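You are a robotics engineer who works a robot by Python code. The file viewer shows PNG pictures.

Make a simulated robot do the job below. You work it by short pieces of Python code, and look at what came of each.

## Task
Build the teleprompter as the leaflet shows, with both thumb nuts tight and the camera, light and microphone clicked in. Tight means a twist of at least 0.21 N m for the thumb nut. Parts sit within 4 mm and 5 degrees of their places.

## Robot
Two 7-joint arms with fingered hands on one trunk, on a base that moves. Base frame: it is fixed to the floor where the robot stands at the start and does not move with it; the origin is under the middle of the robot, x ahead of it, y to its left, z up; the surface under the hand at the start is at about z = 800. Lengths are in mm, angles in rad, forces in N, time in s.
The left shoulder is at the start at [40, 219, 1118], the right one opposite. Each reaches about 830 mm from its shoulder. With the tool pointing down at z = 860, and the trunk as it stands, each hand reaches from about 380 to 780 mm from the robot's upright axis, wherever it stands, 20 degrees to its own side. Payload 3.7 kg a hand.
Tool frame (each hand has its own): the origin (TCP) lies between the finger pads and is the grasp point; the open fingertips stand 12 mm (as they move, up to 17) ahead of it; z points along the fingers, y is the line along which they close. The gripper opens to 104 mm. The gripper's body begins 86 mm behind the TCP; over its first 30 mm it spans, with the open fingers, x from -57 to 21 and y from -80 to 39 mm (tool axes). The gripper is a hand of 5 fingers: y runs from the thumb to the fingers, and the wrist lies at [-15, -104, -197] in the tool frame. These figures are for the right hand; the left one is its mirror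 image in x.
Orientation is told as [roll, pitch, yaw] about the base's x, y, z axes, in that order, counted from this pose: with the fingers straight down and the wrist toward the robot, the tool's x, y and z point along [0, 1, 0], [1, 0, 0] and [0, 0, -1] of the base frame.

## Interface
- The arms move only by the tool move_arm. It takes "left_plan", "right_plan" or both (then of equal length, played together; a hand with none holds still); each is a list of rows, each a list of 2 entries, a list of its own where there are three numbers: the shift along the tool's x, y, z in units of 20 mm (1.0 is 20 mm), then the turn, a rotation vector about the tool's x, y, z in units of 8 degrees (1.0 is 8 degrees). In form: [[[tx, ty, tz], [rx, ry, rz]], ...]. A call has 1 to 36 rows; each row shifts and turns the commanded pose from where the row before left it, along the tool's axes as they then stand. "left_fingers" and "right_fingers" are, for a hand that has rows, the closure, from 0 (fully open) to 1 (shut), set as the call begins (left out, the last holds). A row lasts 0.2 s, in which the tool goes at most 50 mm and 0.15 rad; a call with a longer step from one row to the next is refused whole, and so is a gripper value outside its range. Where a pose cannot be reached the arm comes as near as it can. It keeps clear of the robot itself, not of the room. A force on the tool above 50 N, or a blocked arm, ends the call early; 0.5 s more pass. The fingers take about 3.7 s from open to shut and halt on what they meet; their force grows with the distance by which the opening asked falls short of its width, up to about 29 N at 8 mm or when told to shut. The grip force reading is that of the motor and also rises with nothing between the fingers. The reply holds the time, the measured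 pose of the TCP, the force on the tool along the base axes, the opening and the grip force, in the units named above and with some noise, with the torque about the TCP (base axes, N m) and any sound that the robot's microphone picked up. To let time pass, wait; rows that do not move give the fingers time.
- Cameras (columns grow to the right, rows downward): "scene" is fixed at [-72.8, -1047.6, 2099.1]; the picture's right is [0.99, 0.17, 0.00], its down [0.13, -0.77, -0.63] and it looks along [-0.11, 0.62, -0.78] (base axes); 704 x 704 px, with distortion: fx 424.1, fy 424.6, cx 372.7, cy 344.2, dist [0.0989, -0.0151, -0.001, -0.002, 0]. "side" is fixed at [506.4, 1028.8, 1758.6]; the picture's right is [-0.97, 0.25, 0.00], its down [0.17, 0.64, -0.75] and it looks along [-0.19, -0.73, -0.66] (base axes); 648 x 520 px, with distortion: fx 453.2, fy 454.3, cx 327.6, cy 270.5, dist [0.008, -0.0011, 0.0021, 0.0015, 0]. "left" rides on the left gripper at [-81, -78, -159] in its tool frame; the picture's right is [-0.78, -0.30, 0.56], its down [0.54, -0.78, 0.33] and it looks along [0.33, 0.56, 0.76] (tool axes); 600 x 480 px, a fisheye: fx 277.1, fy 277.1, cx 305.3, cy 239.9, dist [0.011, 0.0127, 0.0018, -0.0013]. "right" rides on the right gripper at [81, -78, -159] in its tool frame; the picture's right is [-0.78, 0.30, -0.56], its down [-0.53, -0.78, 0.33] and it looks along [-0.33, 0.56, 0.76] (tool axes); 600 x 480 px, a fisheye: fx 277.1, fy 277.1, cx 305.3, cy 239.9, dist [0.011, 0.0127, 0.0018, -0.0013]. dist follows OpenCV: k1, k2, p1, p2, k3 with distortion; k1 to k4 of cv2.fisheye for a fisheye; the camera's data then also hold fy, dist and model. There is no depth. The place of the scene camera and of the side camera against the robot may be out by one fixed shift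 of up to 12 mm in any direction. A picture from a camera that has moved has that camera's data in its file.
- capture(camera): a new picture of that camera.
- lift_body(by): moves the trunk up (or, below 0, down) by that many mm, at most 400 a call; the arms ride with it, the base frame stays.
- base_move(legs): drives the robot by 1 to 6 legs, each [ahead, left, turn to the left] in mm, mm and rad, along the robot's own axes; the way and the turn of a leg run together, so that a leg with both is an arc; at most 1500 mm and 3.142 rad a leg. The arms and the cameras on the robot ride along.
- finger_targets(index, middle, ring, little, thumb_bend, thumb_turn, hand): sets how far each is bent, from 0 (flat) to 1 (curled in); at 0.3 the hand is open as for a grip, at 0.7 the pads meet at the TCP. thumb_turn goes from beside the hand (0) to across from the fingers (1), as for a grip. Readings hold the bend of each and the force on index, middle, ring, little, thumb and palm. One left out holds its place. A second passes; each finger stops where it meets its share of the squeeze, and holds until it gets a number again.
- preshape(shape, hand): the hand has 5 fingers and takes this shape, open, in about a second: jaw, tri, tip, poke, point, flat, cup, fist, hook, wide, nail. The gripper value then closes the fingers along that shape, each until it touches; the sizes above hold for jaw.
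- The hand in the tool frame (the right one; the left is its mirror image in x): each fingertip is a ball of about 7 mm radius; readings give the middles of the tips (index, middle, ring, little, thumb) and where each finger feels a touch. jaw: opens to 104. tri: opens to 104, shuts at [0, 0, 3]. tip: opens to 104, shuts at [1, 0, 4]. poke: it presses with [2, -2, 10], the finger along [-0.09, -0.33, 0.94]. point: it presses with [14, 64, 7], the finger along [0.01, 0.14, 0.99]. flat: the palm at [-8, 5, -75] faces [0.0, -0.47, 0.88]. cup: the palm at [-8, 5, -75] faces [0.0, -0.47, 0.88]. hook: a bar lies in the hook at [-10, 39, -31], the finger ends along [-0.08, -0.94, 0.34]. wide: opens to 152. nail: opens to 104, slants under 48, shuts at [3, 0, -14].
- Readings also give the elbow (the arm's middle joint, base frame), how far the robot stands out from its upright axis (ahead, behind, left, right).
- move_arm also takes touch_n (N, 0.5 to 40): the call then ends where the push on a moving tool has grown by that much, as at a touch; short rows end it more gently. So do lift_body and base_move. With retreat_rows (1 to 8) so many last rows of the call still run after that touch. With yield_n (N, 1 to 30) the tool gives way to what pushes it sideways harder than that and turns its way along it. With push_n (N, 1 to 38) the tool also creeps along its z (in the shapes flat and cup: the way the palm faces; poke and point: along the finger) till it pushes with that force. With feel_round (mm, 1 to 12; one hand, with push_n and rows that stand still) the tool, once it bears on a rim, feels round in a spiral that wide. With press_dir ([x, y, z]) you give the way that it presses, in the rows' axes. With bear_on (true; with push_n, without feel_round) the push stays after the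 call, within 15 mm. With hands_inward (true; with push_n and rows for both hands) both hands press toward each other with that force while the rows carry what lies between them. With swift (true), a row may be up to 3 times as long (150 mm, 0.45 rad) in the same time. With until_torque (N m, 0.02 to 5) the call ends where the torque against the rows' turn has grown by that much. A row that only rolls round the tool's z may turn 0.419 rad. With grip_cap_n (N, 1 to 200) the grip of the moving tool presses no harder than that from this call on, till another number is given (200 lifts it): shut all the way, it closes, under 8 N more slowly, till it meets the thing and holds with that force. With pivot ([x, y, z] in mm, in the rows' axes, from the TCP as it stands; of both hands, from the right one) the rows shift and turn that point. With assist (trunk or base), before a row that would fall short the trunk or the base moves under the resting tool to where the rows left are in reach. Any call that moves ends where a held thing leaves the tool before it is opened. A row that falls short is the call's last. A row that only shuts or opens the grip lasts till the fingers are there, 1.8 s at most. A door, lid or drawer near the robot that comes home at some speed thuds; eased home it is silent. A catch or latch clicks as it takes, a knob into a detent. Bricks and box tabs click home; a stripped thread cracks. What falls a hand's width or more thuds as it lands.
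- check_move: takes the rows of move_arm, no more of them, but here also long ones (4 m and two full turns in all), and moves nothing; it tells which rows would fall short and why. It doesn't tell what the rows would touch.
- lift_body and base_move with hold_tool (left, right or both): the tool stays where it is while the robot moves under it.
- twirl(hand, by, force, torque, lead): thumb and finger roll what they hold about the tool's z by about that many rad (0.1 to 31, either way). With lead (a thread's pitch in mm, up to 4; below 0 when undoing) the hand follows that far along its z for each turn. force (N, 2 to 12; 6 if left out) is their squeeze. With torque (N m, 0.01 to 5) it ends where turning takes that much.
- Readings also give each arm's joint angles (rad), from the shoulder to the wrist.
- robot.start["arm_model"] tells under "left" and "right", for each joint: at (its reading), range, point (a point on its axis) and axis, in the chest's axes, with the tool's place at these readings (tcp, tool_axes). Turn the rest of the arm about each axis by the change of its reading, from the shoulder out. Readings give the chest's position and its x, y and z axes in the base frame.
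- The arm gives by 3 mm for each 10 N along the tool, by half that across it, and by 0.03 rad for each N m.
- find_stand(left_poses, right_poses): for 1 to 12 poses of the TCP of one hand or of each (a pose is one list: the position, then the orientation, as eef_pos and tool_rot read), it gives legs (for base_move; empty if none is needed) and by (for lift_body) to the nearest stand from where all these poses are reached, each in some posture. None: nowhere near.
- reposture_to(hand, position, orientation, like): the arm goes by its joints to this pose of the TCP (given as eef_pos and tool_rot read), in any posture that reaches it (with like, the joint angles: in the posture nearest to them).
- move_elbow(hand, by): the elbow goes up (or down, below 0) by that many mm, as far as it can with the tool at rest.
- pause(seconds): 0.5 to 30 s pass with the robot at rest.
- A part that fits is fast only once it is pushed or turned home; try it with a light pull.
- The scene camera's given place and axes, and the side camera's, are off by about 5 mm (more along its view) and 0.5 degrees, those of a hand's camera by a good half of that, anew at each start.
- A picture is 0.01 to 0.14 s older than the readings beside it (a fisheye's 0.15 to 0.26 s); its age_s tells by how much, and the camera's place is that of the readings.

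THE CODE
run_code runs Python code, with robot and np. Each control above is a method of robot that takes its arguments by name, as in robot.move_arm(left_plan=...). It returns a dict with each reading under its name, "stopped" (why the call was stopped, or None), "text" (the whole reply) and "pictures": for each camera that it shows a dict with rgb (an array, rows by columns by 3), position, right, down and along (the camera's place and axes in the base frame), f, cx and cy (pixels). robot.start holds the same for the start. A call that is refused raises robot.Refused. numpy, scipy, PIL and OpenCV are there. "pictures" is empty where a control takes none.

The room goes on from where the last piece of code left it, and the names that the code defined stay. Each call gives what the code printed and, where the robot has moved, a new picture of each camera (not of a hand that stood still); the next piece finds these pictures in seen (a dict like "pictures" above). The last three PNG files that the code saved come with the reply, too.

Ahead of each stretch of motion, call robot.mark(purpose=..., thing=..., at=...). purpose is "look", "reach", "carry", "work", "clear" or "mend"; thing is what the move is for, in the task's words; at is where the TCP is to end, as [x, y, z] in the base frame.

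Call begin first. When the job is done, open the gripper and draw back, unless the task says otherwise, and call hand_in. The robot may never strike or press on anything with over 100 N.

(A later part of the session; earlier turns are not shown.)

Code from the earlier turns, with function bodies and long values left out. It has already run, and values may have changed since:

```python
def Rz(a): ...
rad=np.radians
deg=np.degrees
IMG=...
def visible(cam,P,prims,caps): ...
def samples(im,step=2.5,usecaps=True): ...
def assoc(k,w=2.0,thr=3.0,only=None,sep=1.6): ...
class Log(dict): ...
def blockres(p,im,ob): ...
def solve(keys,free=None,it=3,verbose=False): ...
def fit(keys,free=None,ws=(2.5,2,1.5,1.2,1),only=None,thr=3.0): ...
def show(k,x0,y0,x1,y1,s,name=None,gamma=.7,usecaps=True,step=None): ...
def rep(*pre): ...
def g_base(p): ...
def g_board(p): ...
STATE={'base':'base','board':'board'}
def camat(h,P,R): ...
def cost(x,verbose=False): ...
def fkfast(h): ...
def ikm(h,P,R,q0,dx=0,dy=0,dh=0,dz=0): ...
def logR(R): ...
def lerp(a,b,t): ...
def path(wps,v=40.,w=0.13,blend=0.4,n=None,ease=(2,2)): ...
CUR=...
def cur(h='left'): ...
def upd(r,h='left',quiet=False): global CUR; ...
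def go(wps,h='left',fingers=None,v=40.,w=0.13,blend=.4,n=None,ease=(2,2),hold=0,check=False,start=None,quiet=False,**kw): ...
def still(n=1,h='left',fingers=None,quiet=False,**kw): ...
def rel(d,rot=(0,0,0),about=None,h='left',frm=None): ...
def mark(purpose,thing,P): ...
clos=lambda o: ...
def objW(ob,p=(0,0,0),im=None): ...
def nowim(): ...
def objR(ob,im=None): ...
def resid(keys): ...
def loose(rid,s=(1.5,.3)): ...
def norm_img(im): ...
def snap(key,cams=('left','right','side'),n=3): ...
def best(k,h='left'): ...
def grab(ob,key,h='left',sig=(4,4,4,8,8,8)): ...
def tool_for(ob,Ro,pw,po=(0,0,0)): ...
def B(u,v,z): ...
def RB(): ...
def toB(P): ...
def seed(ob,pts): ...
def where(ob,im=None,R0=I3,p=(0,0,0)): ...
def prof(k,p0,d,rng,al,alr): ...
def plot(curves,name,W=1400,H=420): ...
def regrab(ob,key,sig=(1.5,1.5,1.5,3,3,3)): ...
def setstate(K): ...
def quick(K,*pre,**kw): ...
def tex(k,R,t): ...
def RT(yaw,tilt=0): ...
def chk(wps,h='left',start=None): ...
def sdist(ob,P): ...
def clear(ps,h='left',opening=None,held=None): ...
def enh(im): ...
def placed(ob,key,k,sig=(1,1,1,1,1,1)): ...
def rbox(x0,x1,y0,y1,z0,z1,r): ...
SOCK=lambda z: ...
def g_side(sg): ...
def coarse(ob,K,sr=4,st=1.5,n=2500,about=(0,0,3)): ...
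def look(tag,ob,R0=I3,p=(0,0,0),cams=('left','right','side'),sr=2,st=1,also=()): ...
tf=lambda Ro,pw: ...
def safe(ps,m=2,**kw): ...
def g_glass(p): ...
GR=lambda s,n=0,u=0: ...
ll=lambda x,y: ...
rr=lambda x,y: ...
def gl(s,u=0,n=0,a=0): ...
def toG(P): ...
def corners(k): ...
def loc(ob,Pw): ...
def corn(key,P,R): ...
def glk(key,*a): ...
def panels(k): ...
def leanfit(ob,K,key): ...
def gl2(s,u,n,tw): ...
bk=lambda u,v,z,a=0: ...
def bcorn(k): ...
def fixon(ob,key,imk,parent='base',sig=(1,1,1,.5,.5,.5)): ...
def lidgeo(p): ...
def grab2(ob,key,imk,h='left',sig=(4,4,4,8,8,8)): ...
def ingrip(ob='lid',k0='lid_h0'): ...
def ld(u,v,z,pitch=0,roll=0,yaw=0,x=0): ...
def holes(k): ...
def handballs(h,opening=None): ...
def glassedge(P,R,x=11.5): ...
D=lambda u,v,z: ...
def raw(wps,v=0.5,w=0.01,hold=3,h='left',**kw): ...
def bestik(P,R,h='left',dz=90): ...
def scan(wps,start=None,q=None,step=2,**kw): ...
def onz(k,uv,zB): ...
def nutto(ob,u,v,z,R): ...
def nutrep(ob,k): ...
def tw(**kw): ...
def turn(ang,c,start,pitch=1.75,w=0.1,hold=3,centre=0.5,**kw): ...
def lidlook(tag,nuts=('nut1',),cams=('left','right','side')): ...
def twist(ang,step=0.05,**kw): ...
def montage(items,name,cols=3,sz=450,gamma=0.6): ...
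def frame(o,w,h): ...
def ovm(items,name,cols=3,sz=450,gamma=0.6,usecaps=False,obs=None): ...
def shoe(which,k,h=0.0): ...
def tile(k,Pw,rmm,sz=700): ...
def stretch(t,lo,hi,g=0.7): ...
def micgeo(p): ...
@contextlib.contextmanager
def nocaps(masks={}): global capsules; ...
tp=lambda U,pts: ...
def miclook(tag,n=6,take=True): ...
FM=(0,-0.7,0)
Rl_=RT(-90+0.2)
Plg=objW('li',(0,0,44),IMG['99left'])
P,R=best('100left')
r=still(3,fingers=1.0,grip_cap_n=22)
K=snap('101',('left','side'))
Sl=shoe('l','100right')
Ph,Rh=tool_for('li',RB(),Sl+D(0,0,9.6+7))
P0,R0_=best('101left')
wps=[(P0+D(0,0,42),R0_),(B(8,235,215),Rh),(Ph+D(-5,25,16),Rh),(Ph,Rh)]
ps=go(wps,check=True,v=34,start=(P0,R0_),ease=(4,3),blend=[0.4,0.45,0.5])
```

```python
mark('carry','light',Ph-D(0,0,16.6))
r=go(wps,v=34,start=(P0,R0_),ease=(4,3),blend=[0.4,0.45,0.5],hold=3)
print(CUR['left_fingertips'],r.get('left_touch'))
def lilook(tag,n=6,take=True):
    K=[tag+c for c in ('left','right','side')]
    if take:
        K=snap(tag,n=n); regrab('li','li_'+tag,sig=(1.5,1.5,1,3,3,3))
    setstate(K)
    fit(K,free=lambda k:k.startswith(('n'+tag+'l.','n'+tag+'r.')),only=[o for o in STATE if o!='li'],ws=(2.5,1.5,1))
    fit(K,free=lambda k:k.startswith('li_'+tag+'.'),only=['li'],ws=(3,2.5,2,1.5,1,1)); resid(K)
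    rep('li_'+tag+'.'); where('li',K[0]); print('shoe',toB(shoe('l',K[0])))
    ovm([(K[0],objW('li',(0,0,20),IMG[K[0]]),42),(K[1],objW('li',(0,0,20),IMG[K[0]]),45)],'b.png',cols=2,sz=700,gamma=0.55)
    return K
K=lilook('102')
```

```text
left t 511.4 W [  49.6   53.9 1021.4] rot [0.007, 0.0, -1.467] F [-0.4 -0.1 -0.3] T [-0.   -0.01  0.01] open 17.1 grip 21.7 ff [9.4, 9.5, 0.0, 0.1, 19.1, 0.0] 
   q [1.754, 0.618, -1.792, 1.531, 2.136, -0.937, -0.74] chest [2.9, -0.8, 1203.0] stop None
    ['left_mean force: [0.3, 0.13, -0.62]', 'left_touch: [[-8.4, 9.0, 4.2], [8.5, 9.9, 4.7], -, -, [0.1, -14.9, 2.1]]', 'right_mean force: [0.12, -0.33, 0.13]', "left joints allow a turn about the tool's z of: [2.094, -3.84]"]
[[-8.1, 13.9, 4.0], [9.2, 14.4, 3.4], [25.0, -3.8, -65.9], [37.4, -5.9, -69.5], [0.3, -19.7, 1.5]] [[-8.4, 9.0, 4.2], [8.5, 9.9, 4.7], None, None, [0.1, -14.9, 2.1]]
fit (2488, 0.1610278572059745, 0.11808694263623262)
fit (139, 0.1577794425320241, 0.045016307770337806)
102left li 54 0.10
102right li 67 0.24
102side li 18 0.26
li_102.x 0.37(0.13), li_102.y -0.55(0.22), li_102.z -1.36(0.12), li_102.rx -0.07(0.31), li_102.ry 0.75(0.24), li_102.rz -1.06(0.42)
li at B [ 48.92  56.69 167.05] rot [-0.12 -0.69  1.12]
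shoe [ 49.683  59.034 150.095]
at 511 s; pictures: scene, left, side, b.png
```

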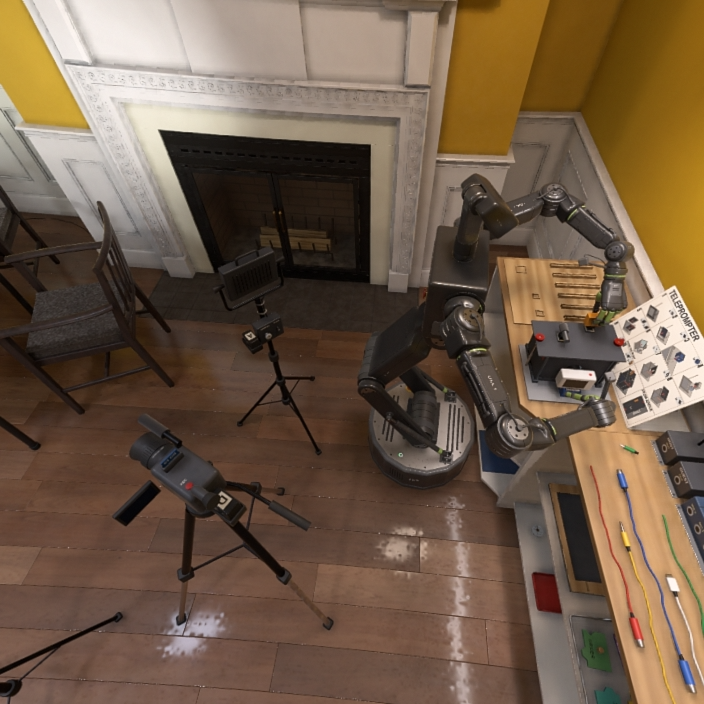

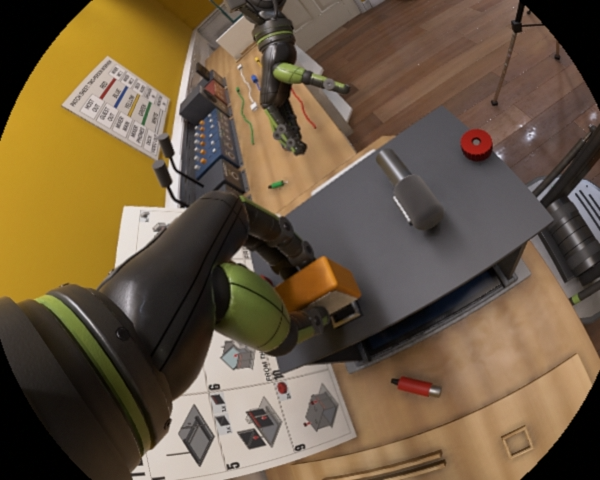

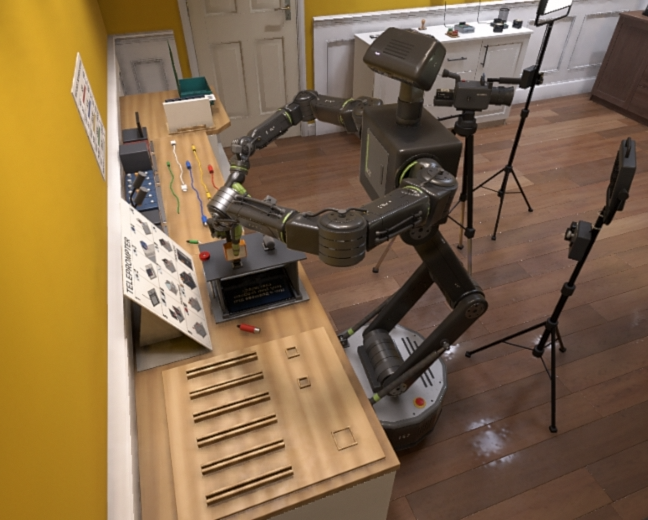

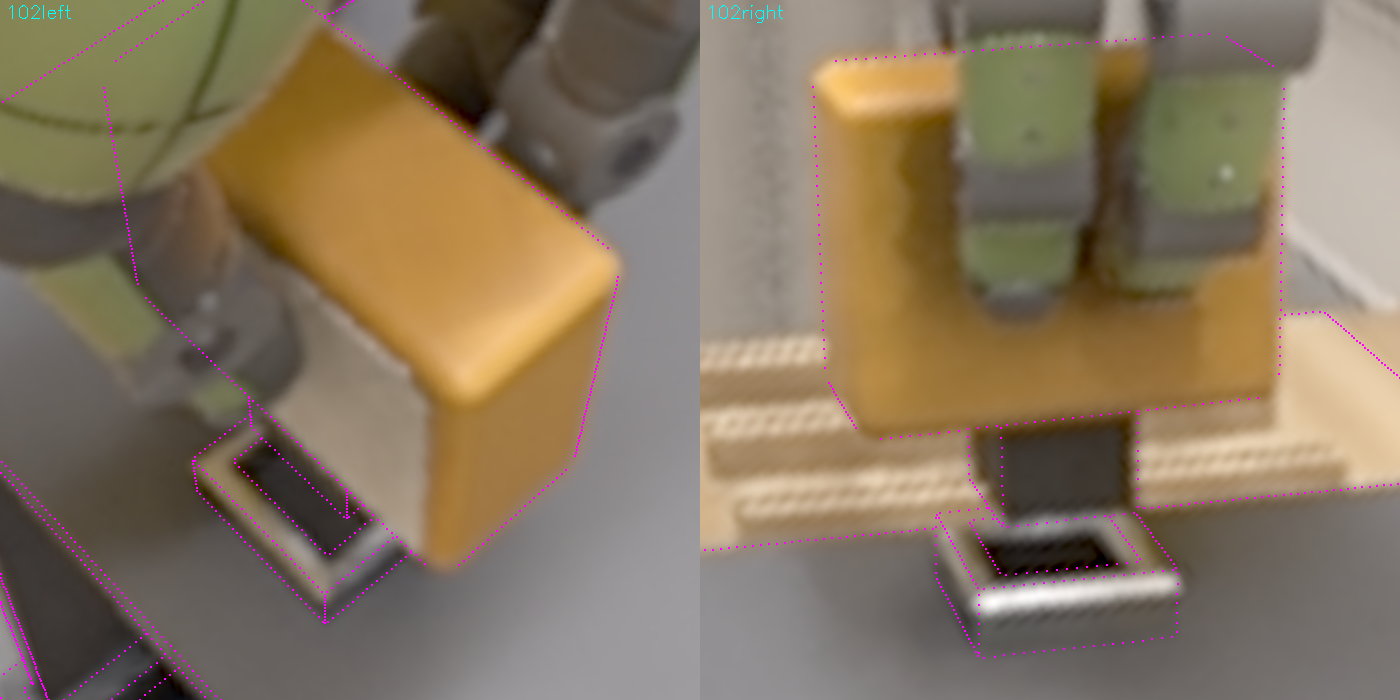

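```python
FL=(0,-0.15,0)
Sl=shoe('l','102left')
Rt=RB()@Rz(rad(0.3))
P1,R1=tool_for('li',Rt,Sl+D(0,0,13.5),FL); P2,_=tool_for('li',Rt,Sl+D(0,0,-0.5),FL)
mark('carry','light',P2)
r=go([(P1,R1),(P2,R1)],v=2.5,w=0.012,start=best('102left'),hold=2,touch_n=3.5,ease=(1,1))
print(CUR['left_fingertips'],r.get('left_touch'))
K=lilook('103')
```

```text
left t 513.6 W [  50.2   55.7 1010.8] rot [-0.002, 0.001, -1.483] F [-0.  -2.1  0.1] T [-0.08 -0.01 -0.01] open 17.1 grip 22.1 ff [10.2, 10.5, 0.0, 0.1, 18.8, 0.1] 
   q [1.719, 0.616, -1.782, 1.511, 2.138, -0.948, -0.775] chest [2.9, -1.2, 1203.0] stop stopped in row 8 (left hand): the force on the tool changed by as much as was asked; the commanded pose now lies on the row's line, as far along as the tool got
    ['left_touch: [[-7.5, 10.3, 3.8], [8.8, 8.6, 4.1], -, -, [0.2, -15.3, 2.1]]', "left joints allow a turn about the tool's z of: [2.094, -3.84]", "stopped in row 8 (left hand): the force on the tool changed by as much as was asked; the commanded pose now lies on the row's line, as far along as the tool got"]
[[-8.1, 13.9, 4.0], [9.2, 14.4, 3.4], [25.0, -3.8, -65.9], [37.4, -5.9, -69.5], [0.3, -19.7, 1.5]] [[-7.5, 10.3, 3.8], [8.8, 8.6, 4.1], None, None, [0.2, -15.3, 2.1]]
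fit (2554, 0.16712235864751793, 0.14601618675268138)
fit (124, 0.11947185114394829, 0.04289499759642485)
103left li 58 0.12
103right li 48 0.12
103side li 18 0.20
li_103.x 0.30(0.16), li_103.y 0.80(0.22), li_103.z 0.34(0.14), li_103.rx -0.66(0.30), li_103.ry 0.22(0.30), li_103.rz 0.02(0.46)
li at B [ 49.59  59.47 155.84] rot [-0.78 -0.32  0.17]
shoe [ 49.683  59.034 150.095]
at 514 s; pictures: scene, left, side, b.png
```

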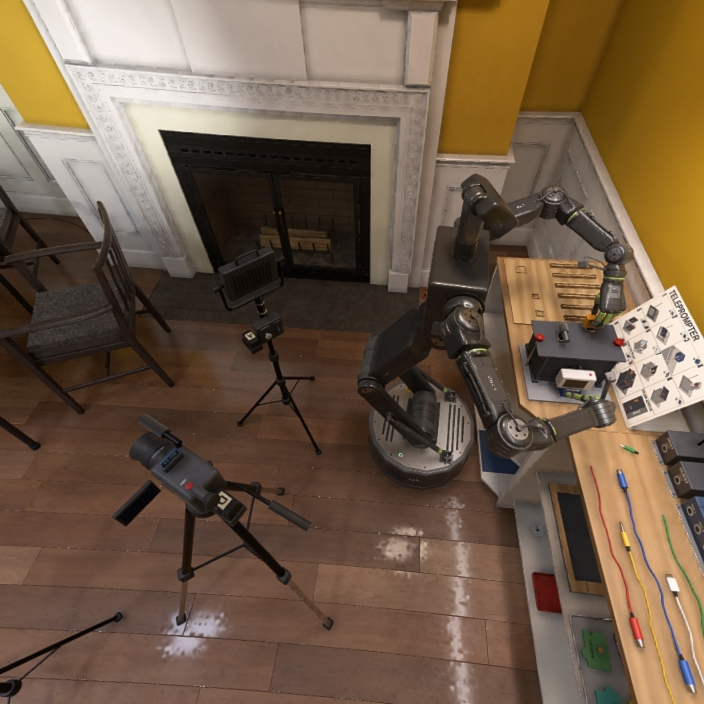

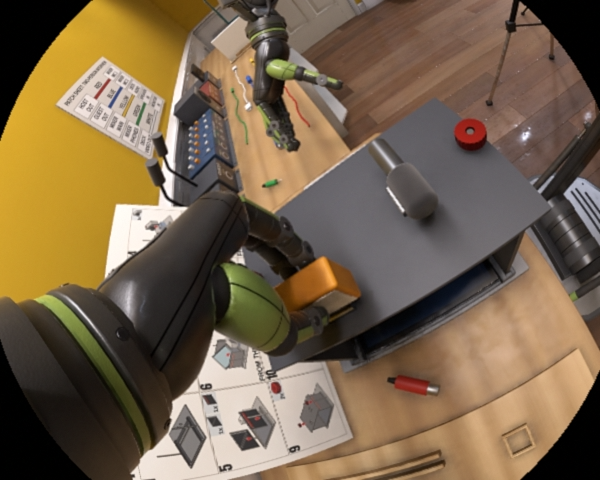

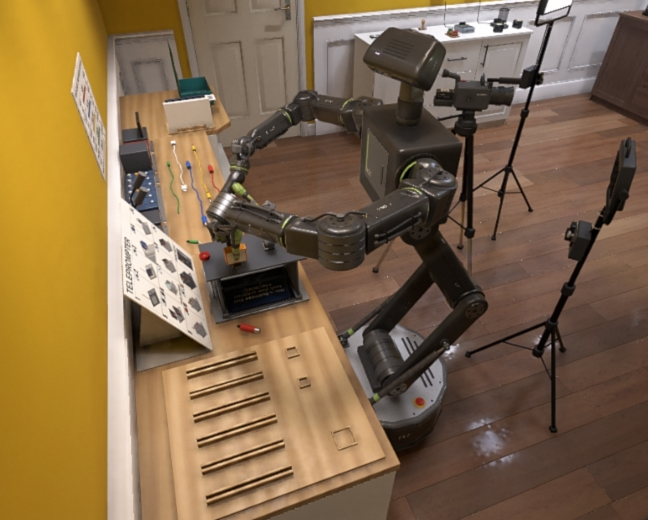

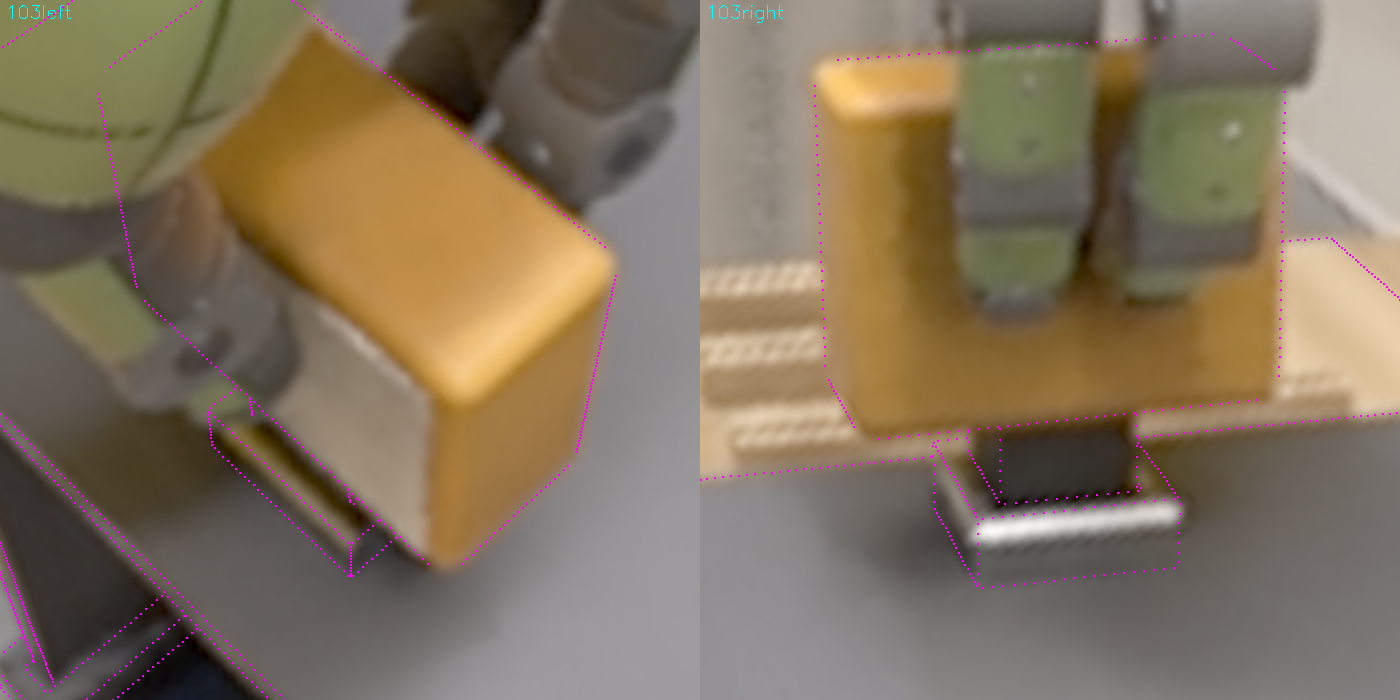

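```python
P,R=cur('left')
mark('work','light',P+D(0,-0.8,-6))
r=raw([(P+D(0,-0.8,0),R)],v=1.0,hold=6,push_n=12)
print(CUR['left_fingertips'],r.get('heard'))
K=lilook('104')
```

```text
left t 515.4 W [  51.1   56.3 1004. ] rot [0.002, -0.004, -1.481] F [-0.4  0.1 10. ] T [-0.01  0.04  0.  ] open 17.1 grip 21.8 ff [10.6, 10.9, 0.0, 0.0, 20.5, 0.1] 
   q [1.702, 0.614, -1.78, 1.504, 2.129, -0.935, -0.782] chest [1.7, -1.3, 1205.1] stop None
    ['left_mean force: [-0.49, -0.8, 8.21]', 'left_touch: [[-8.5, 10.0, 3.9], [8.8, 9.2, 4.5], -, -, [-0.1, -14.0, 1.7]]', 'right_mean force: [-0.06, -0.02, -0.1]', "left joints allow a turn about the tool's z of: [2.094, -3.84]", 'heard: snap']
[[-8.1, 13.9, 4.0], [9.2, 14.4, 3.4], [25.0, -3.8, -65.9], [37.4, -5.9, -69.5], [0.3, -19.7, 1.5]] snap
fit (2489, 0.16244735012448924, 0.17674672539522499)
fit (125, 0.1345028130839445, 0.018101678439493833)
104left li 57 0.11
104right li 48 0.12
104side li 20 0.30
li_104.x -0.70(0.18), li_104.y -0.41(0.22), li_104.z -0.51(0.12), li_104.rx 0.66(0.31), li_104.ry -1.07(0.31), li_104.rz 0.05(0.46)
li at B [ 49.53  59.28 150.45] rot [-0.24  0.55  0.22]
shoe [ 49.683  59.034 150.095]
at 515 s; pictures: scene, left, side, b.png
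```

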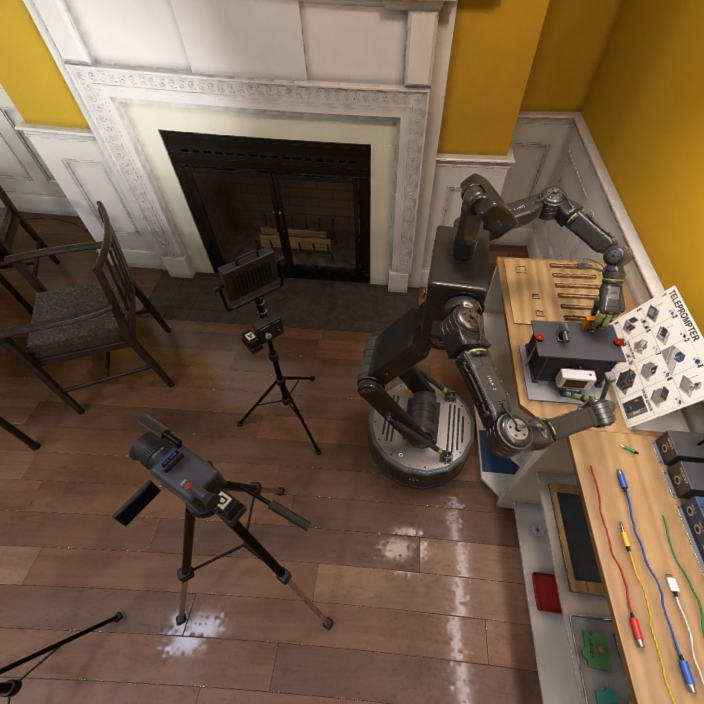

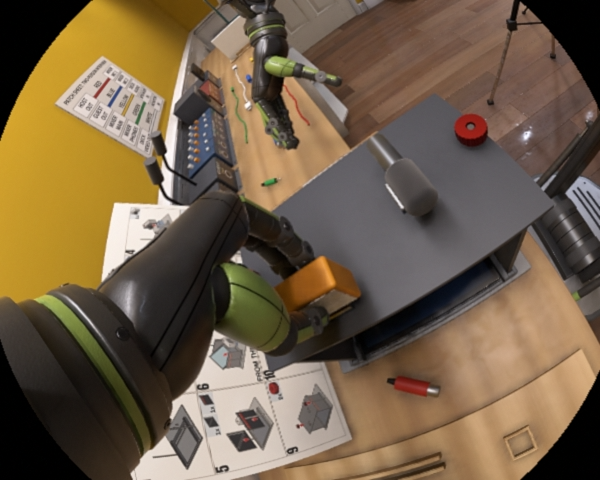

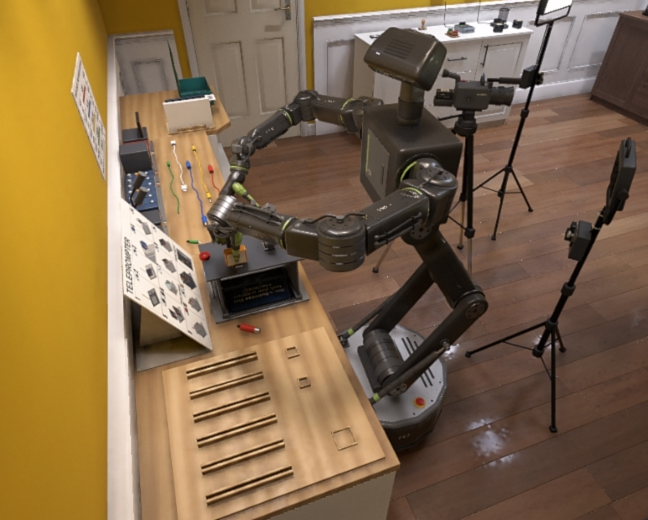

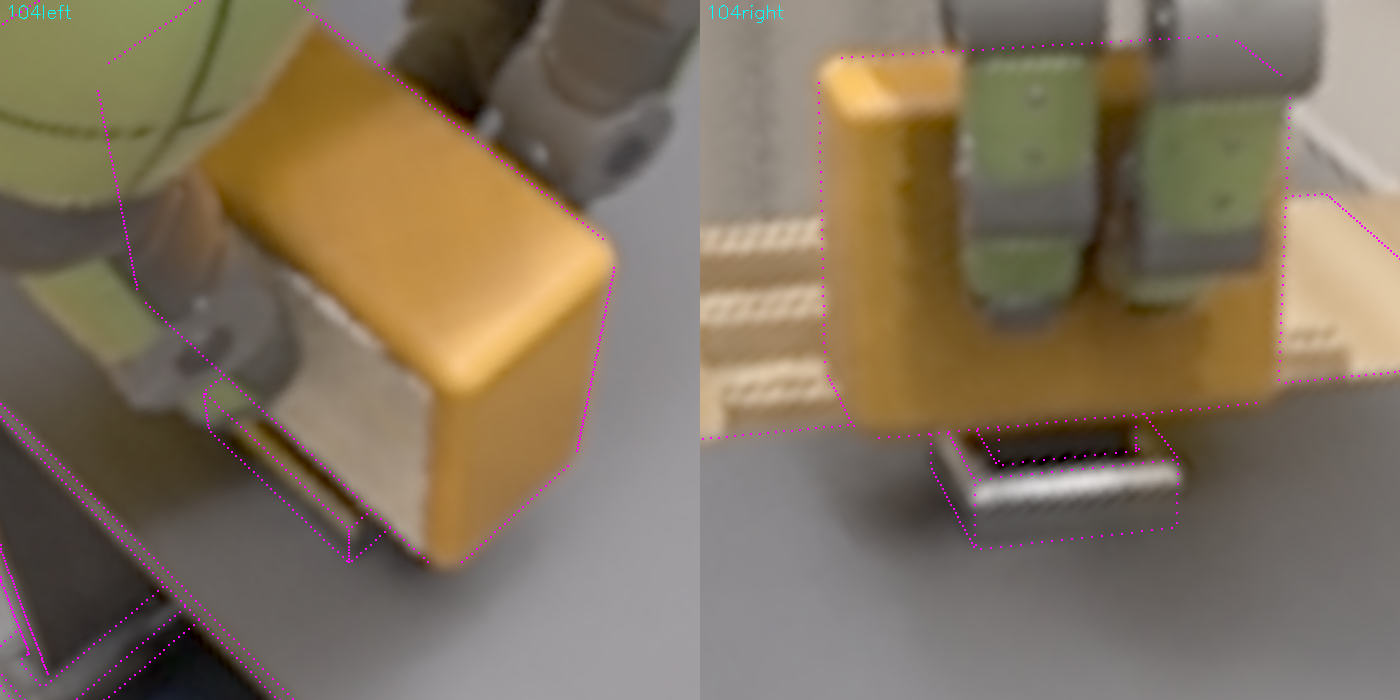

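```python
P,R=cur('left')
mark('work','light',P+D(0,0,1.5))
r=robot.move_arm(left_plan=[[[0,0,-z/20],[0,0,0]] for z in (1.6,1.6,1.3,0.9,0.7,0.5,0.4)]+[[[0,0,0],[0,0,0]]]*3,touch_n=13.5); upd(r)
K=lilook('105')
```

```text
left t 517.6 W [  50.    55.7 1004.5] rot [-0.002, 0.006, -1.481] F [ 1.  -2.7 -0.3] T [-0.08 -0.01  0.02] open 17.1 grip 22.1 ff [10.9, 11.0, 0.0, 0.0, 19.1, 0.1] 
   q [1.705, 0.614, -1.778, 1.511, 2.122, -0.942, -0.77] chest [4.3, -1.1, 1203.6] stop None
    ['left_mean force: [0.81, -2.82, -0.09]', 'left_touch: [[-8.7, 9.5, 4.2], [9.6, 9.9, 4.5], -, -, [-0.2, -13.9, 1.6]]', 'right_mean force: [-0.2, 0.02, -0.27]', "left joints allow a turn about the tool's z of: [2.094, -3.84]"]
fit (2544, 0.17003378441037978, 0.15473895692708364)
fit (119, 0.1246569967295508, 0.08411600801503907)
105left li 57 0.06
105right li 46 0.17
105side li 16 0.24
li_105.x 0.25(0.19), li_105.y 0.32(0.22), li_105.z 0.43(0.13), li_105.rx -0.35(0.30), li_105.ry 0.09(0.32), li_105.rz -0.20(0.47)
li at B [ 49.48  59.43 150.52] rot [-0.14  0.55  0.45]
shoe [ 49.683  59.034 150.095]
at 518 s; pictures: scene, side, b.png
```

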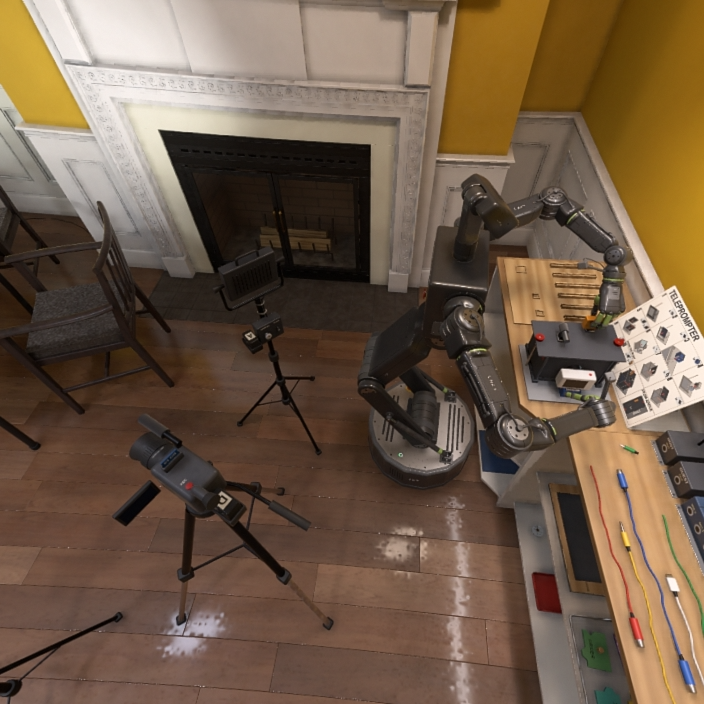

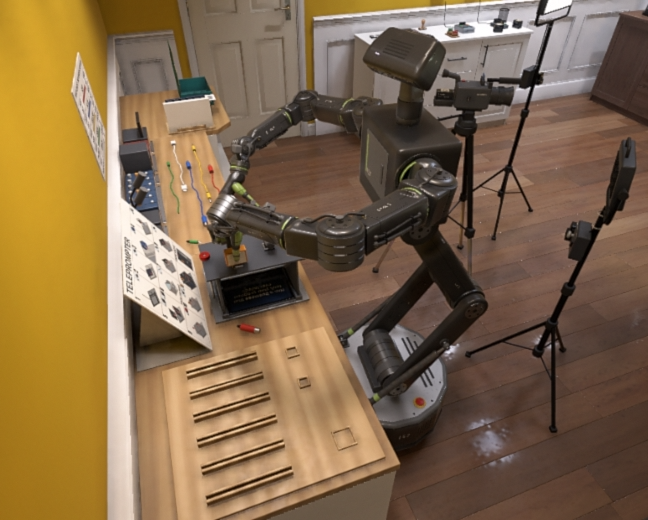

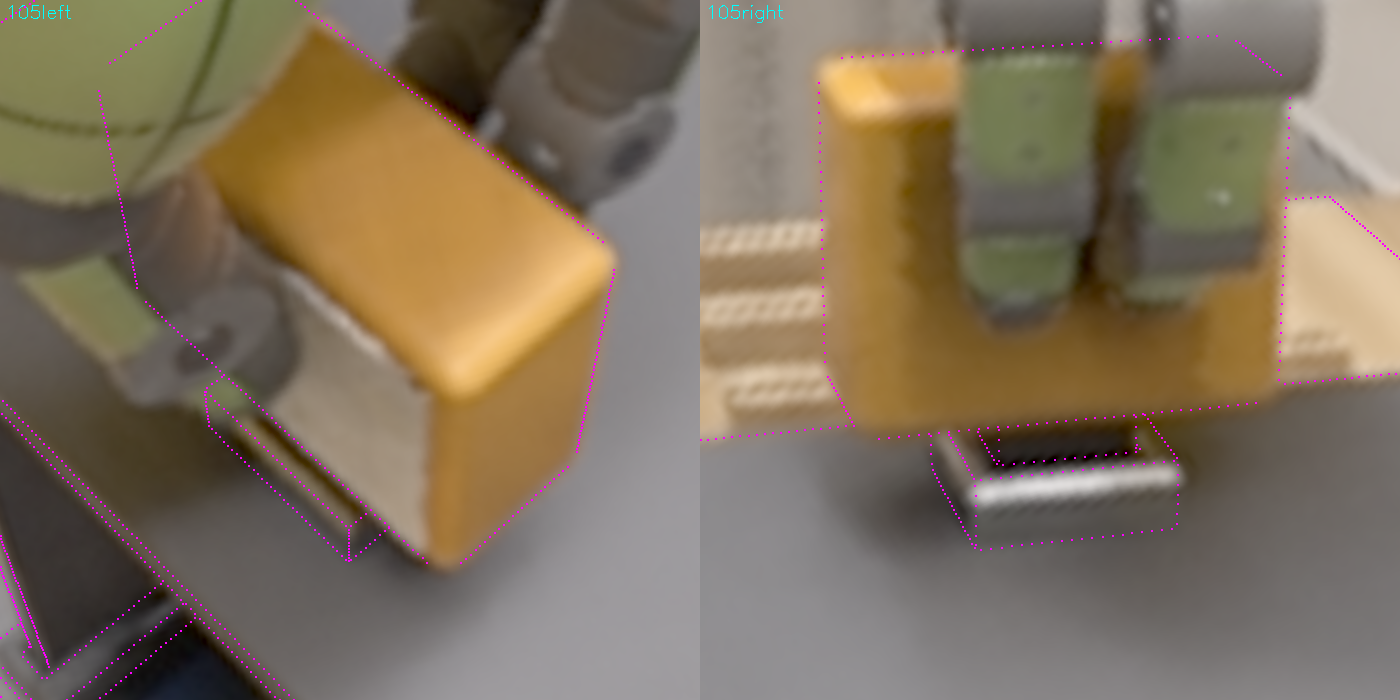

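```python
r=robot.move_arm(left_plan=[[[0,0.15/20,-z/20],[0,0,0]] for z in (0.7,0.6,0.5)]+[[[0,0,0],[0,0,0]]]*3,touch_n=4); upd(r)
K=lilook('106')
```

```text
left t 519.6 W [  50.1   55.4 1004.8] rot [0.0, 0.006, -1.481] F [-0.1  0.5 -0.3] T [-0.05 -0.02  0.  ] open 17.1 grip 22.0 ff [9.7, 10.0, 0.1, 0.0, 19.6, 0.0] 
   q [1.705, 0.611, -1.777, 1.51, 2.119, -0.944, -0.766] chest [2.1, -0.6, 1203.4] stop stopped in row 6 (left hand): the force on the tool changed by as much as was asked; the commanded pose now lies on the row's line, as far along as the tool got
    ['left_mean force: [0.26, -1.55, -3.94]', 'left_touch: [[-7.8, 9.8, 4.4], [9.3, 8.8, 3.9], -, -, [-0.6, -14.3, 1.9]]', 'right_mean force: [0.21, -0.03, -0.16]', "left joints allow a turn about the tool's z of: [2.094, -3.84]", "stopped in row 6 (left hand): the force on the tool changed by as much as was asked; the commanded pose now lies on the row's line, as far along as the tool got"]
fit (2530, 0.1573654715282788, 0.046929439335471175)
fit (122, 0.1585989296707251, 0.17144050936705688)
106left li 57 0.11
106right li 49 0.23
106side li 16 0.28
li_106.x 0.00(0.18), li_106.y -0.13(0.23), li_106.z 0.01(0.13), li_106.rx 0.06(0.31), li_106.ry 0.17(0.31), li_106.rz 0.27(0.47)
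li at B [ 49.5   59.12 150.64] rot [-0.04  0.36  0.19]
shoe [ 49.683  59.034 150.095]
at 520 s; pictures: scene, side, b.png
```

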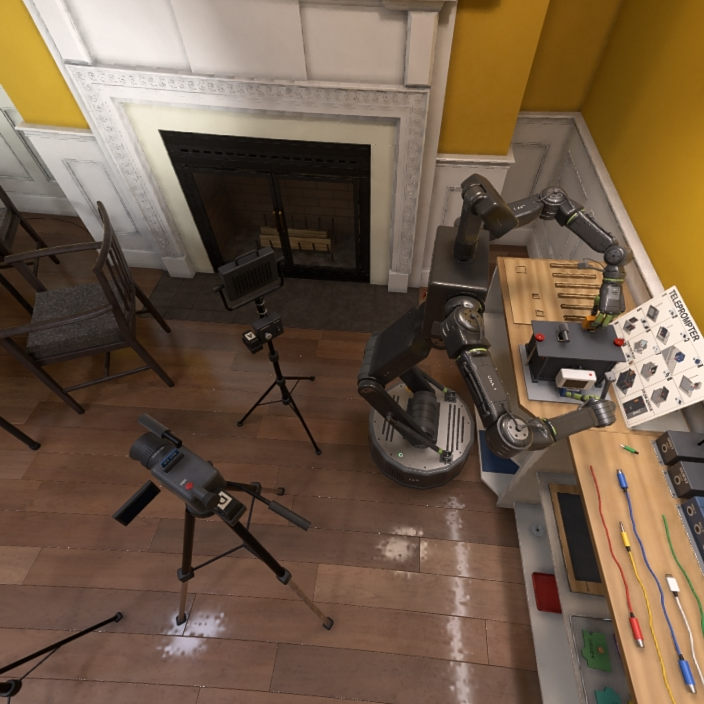

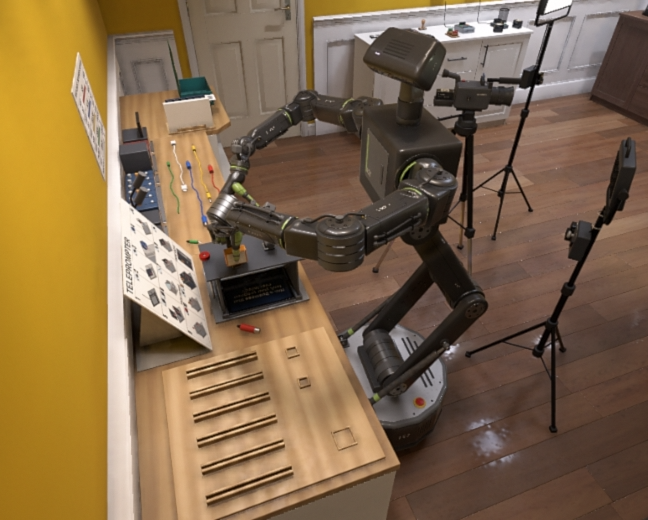

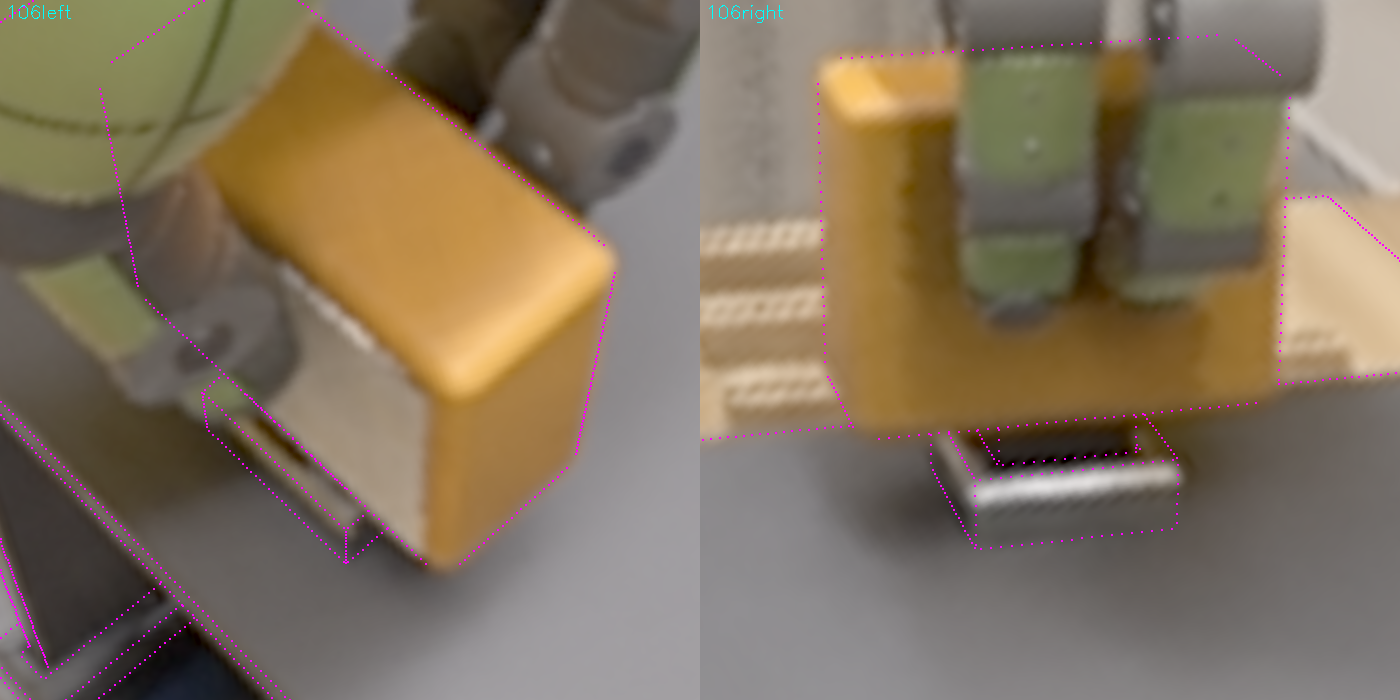

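```python
fixon('li','li1','106left')
Pe=B(0,285,185)
P0,R0_=cur('left')
wps=[(P0+D(0,0,52),R0_),(P0+D(-15,90,56),R0_),(Pe,RT(-90))]
assert chk(wps)
ps=go(wps,check=True,v=30,blend=[0.25,0.45]); safe(ps,m=5,opening=50)
mark('clear','light',Pe)
still(1,fingers=clos(50))
assert CUR['left_opening']>42
r=go(wps,v=30,blend=[0.25,0.45],hold=3,fingers=0.0,grip_cap_n=200)
K=snap('107',cams=('left','right','side','scene'),n=8); setstate(K); quick(K[:3],'zz')
Pc=B(0,0,90)
montage([(k,Pc,190) for k in K],'a.png',cols=2,sz=750,gamma=0.65)
ovm([(k,Pc,190) for k in K],'b.png',cols=2,sz=750,gamma=0.55)
```

```text
every row is in reach
12 rows; every row is in reach
hand clearance: base 58.4@0, green 58.1@0, glass 53.0@0, lid 36.6@0, nut2 49.7@0, li 10.3@1 of 12
left t 521.1 W [  50.1   55.6 1004.8] rot [-0.001, 0.006, -1.48] F [-0.9 -0.4  0.4] T [-0.01  0.02  0.02] open 50.2 grip 0.0 ff [0.1, 0.0, 0.0, 0.0, 0.0, 0.1] 
   q [1.707, 0.611, -1.777, 1.508, 2.119, -0.946, -0.766] chest [2.1, -0.5, 1203.4] stop None
    ['left_mean force: [-0.31, -0.02, -0.19]', 'right_mean force: [-0.19, 0.03, 0.02]', "left joints allow a turn about the tool's z of: [2.094, -3.84]"]
left t 525.0 W [  2.2 284.3 995.2] rot [0.0, 0.002, -1.474] F [0.7 0.1 0.4] T [-0.03  0.01  0.02] open 98.1 grip 0.1 ff [0.0, 0.0, 0.1, 0.0, 0.1, 0.1] 
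   q [1.696, 1.21, -1.759, 1.681, 2.187, -1.18, -1.148] chest [1.7, 1.1, 1201.6] stop None
    ['left_mean force: [0.19, 0.03, -0.04]', 'right_mean force: [0.02, 0.11, 0.07]', "left joints allow a turn about the tool's z of: [2.269, -3.491]"]
fit (2461, 0.1841009277049873, 0.03046650585867259)
107left base 126 0.21, board 194 0.32, red 79 0.29, lid 236 0.19, nut1 62 0.19, nut2 40 0.39, li 62 0.26, mic 32 0.31, mh 44 0.26, lh 50 0.37
107right base 160 0.13, board 78 0.11, back 18 0.33, green 191 0.09, red 95 0.17, lid 404 0.17, ris 131 0.15, nut1 82 0.17, nut2 69 0.27, li 66 0.19, mic 98 0.19, kam 144 0.12
107side base 81 0.37, board 242 0.13, green 8 0.14, glass 8 0.77, lid 91 0.12, nut1 19 0.39, nut2 32 0.27, li 15 0.08, mic 13 0.23, mh 6 0.11, lh 3 0.05

n107l.x 0.49(0.14), n107l.y -0.27(0.15), n107l.z 0.11(0.16), n107l.rx -0.01(0.04), n107l.ry 0.07(0.03), n107l.rz 0.01(0.03)
n107r.x 0.42(0.08), n107r.y 0.06(0.07), n107r.z -0.36(0.10), n107r.rx 0.08(0.02), n107r.ry -0.06(0.02), n107r.rz 0.04(0.02)
at 527 s; pictures: scene, left, side, a.png, b.png
```

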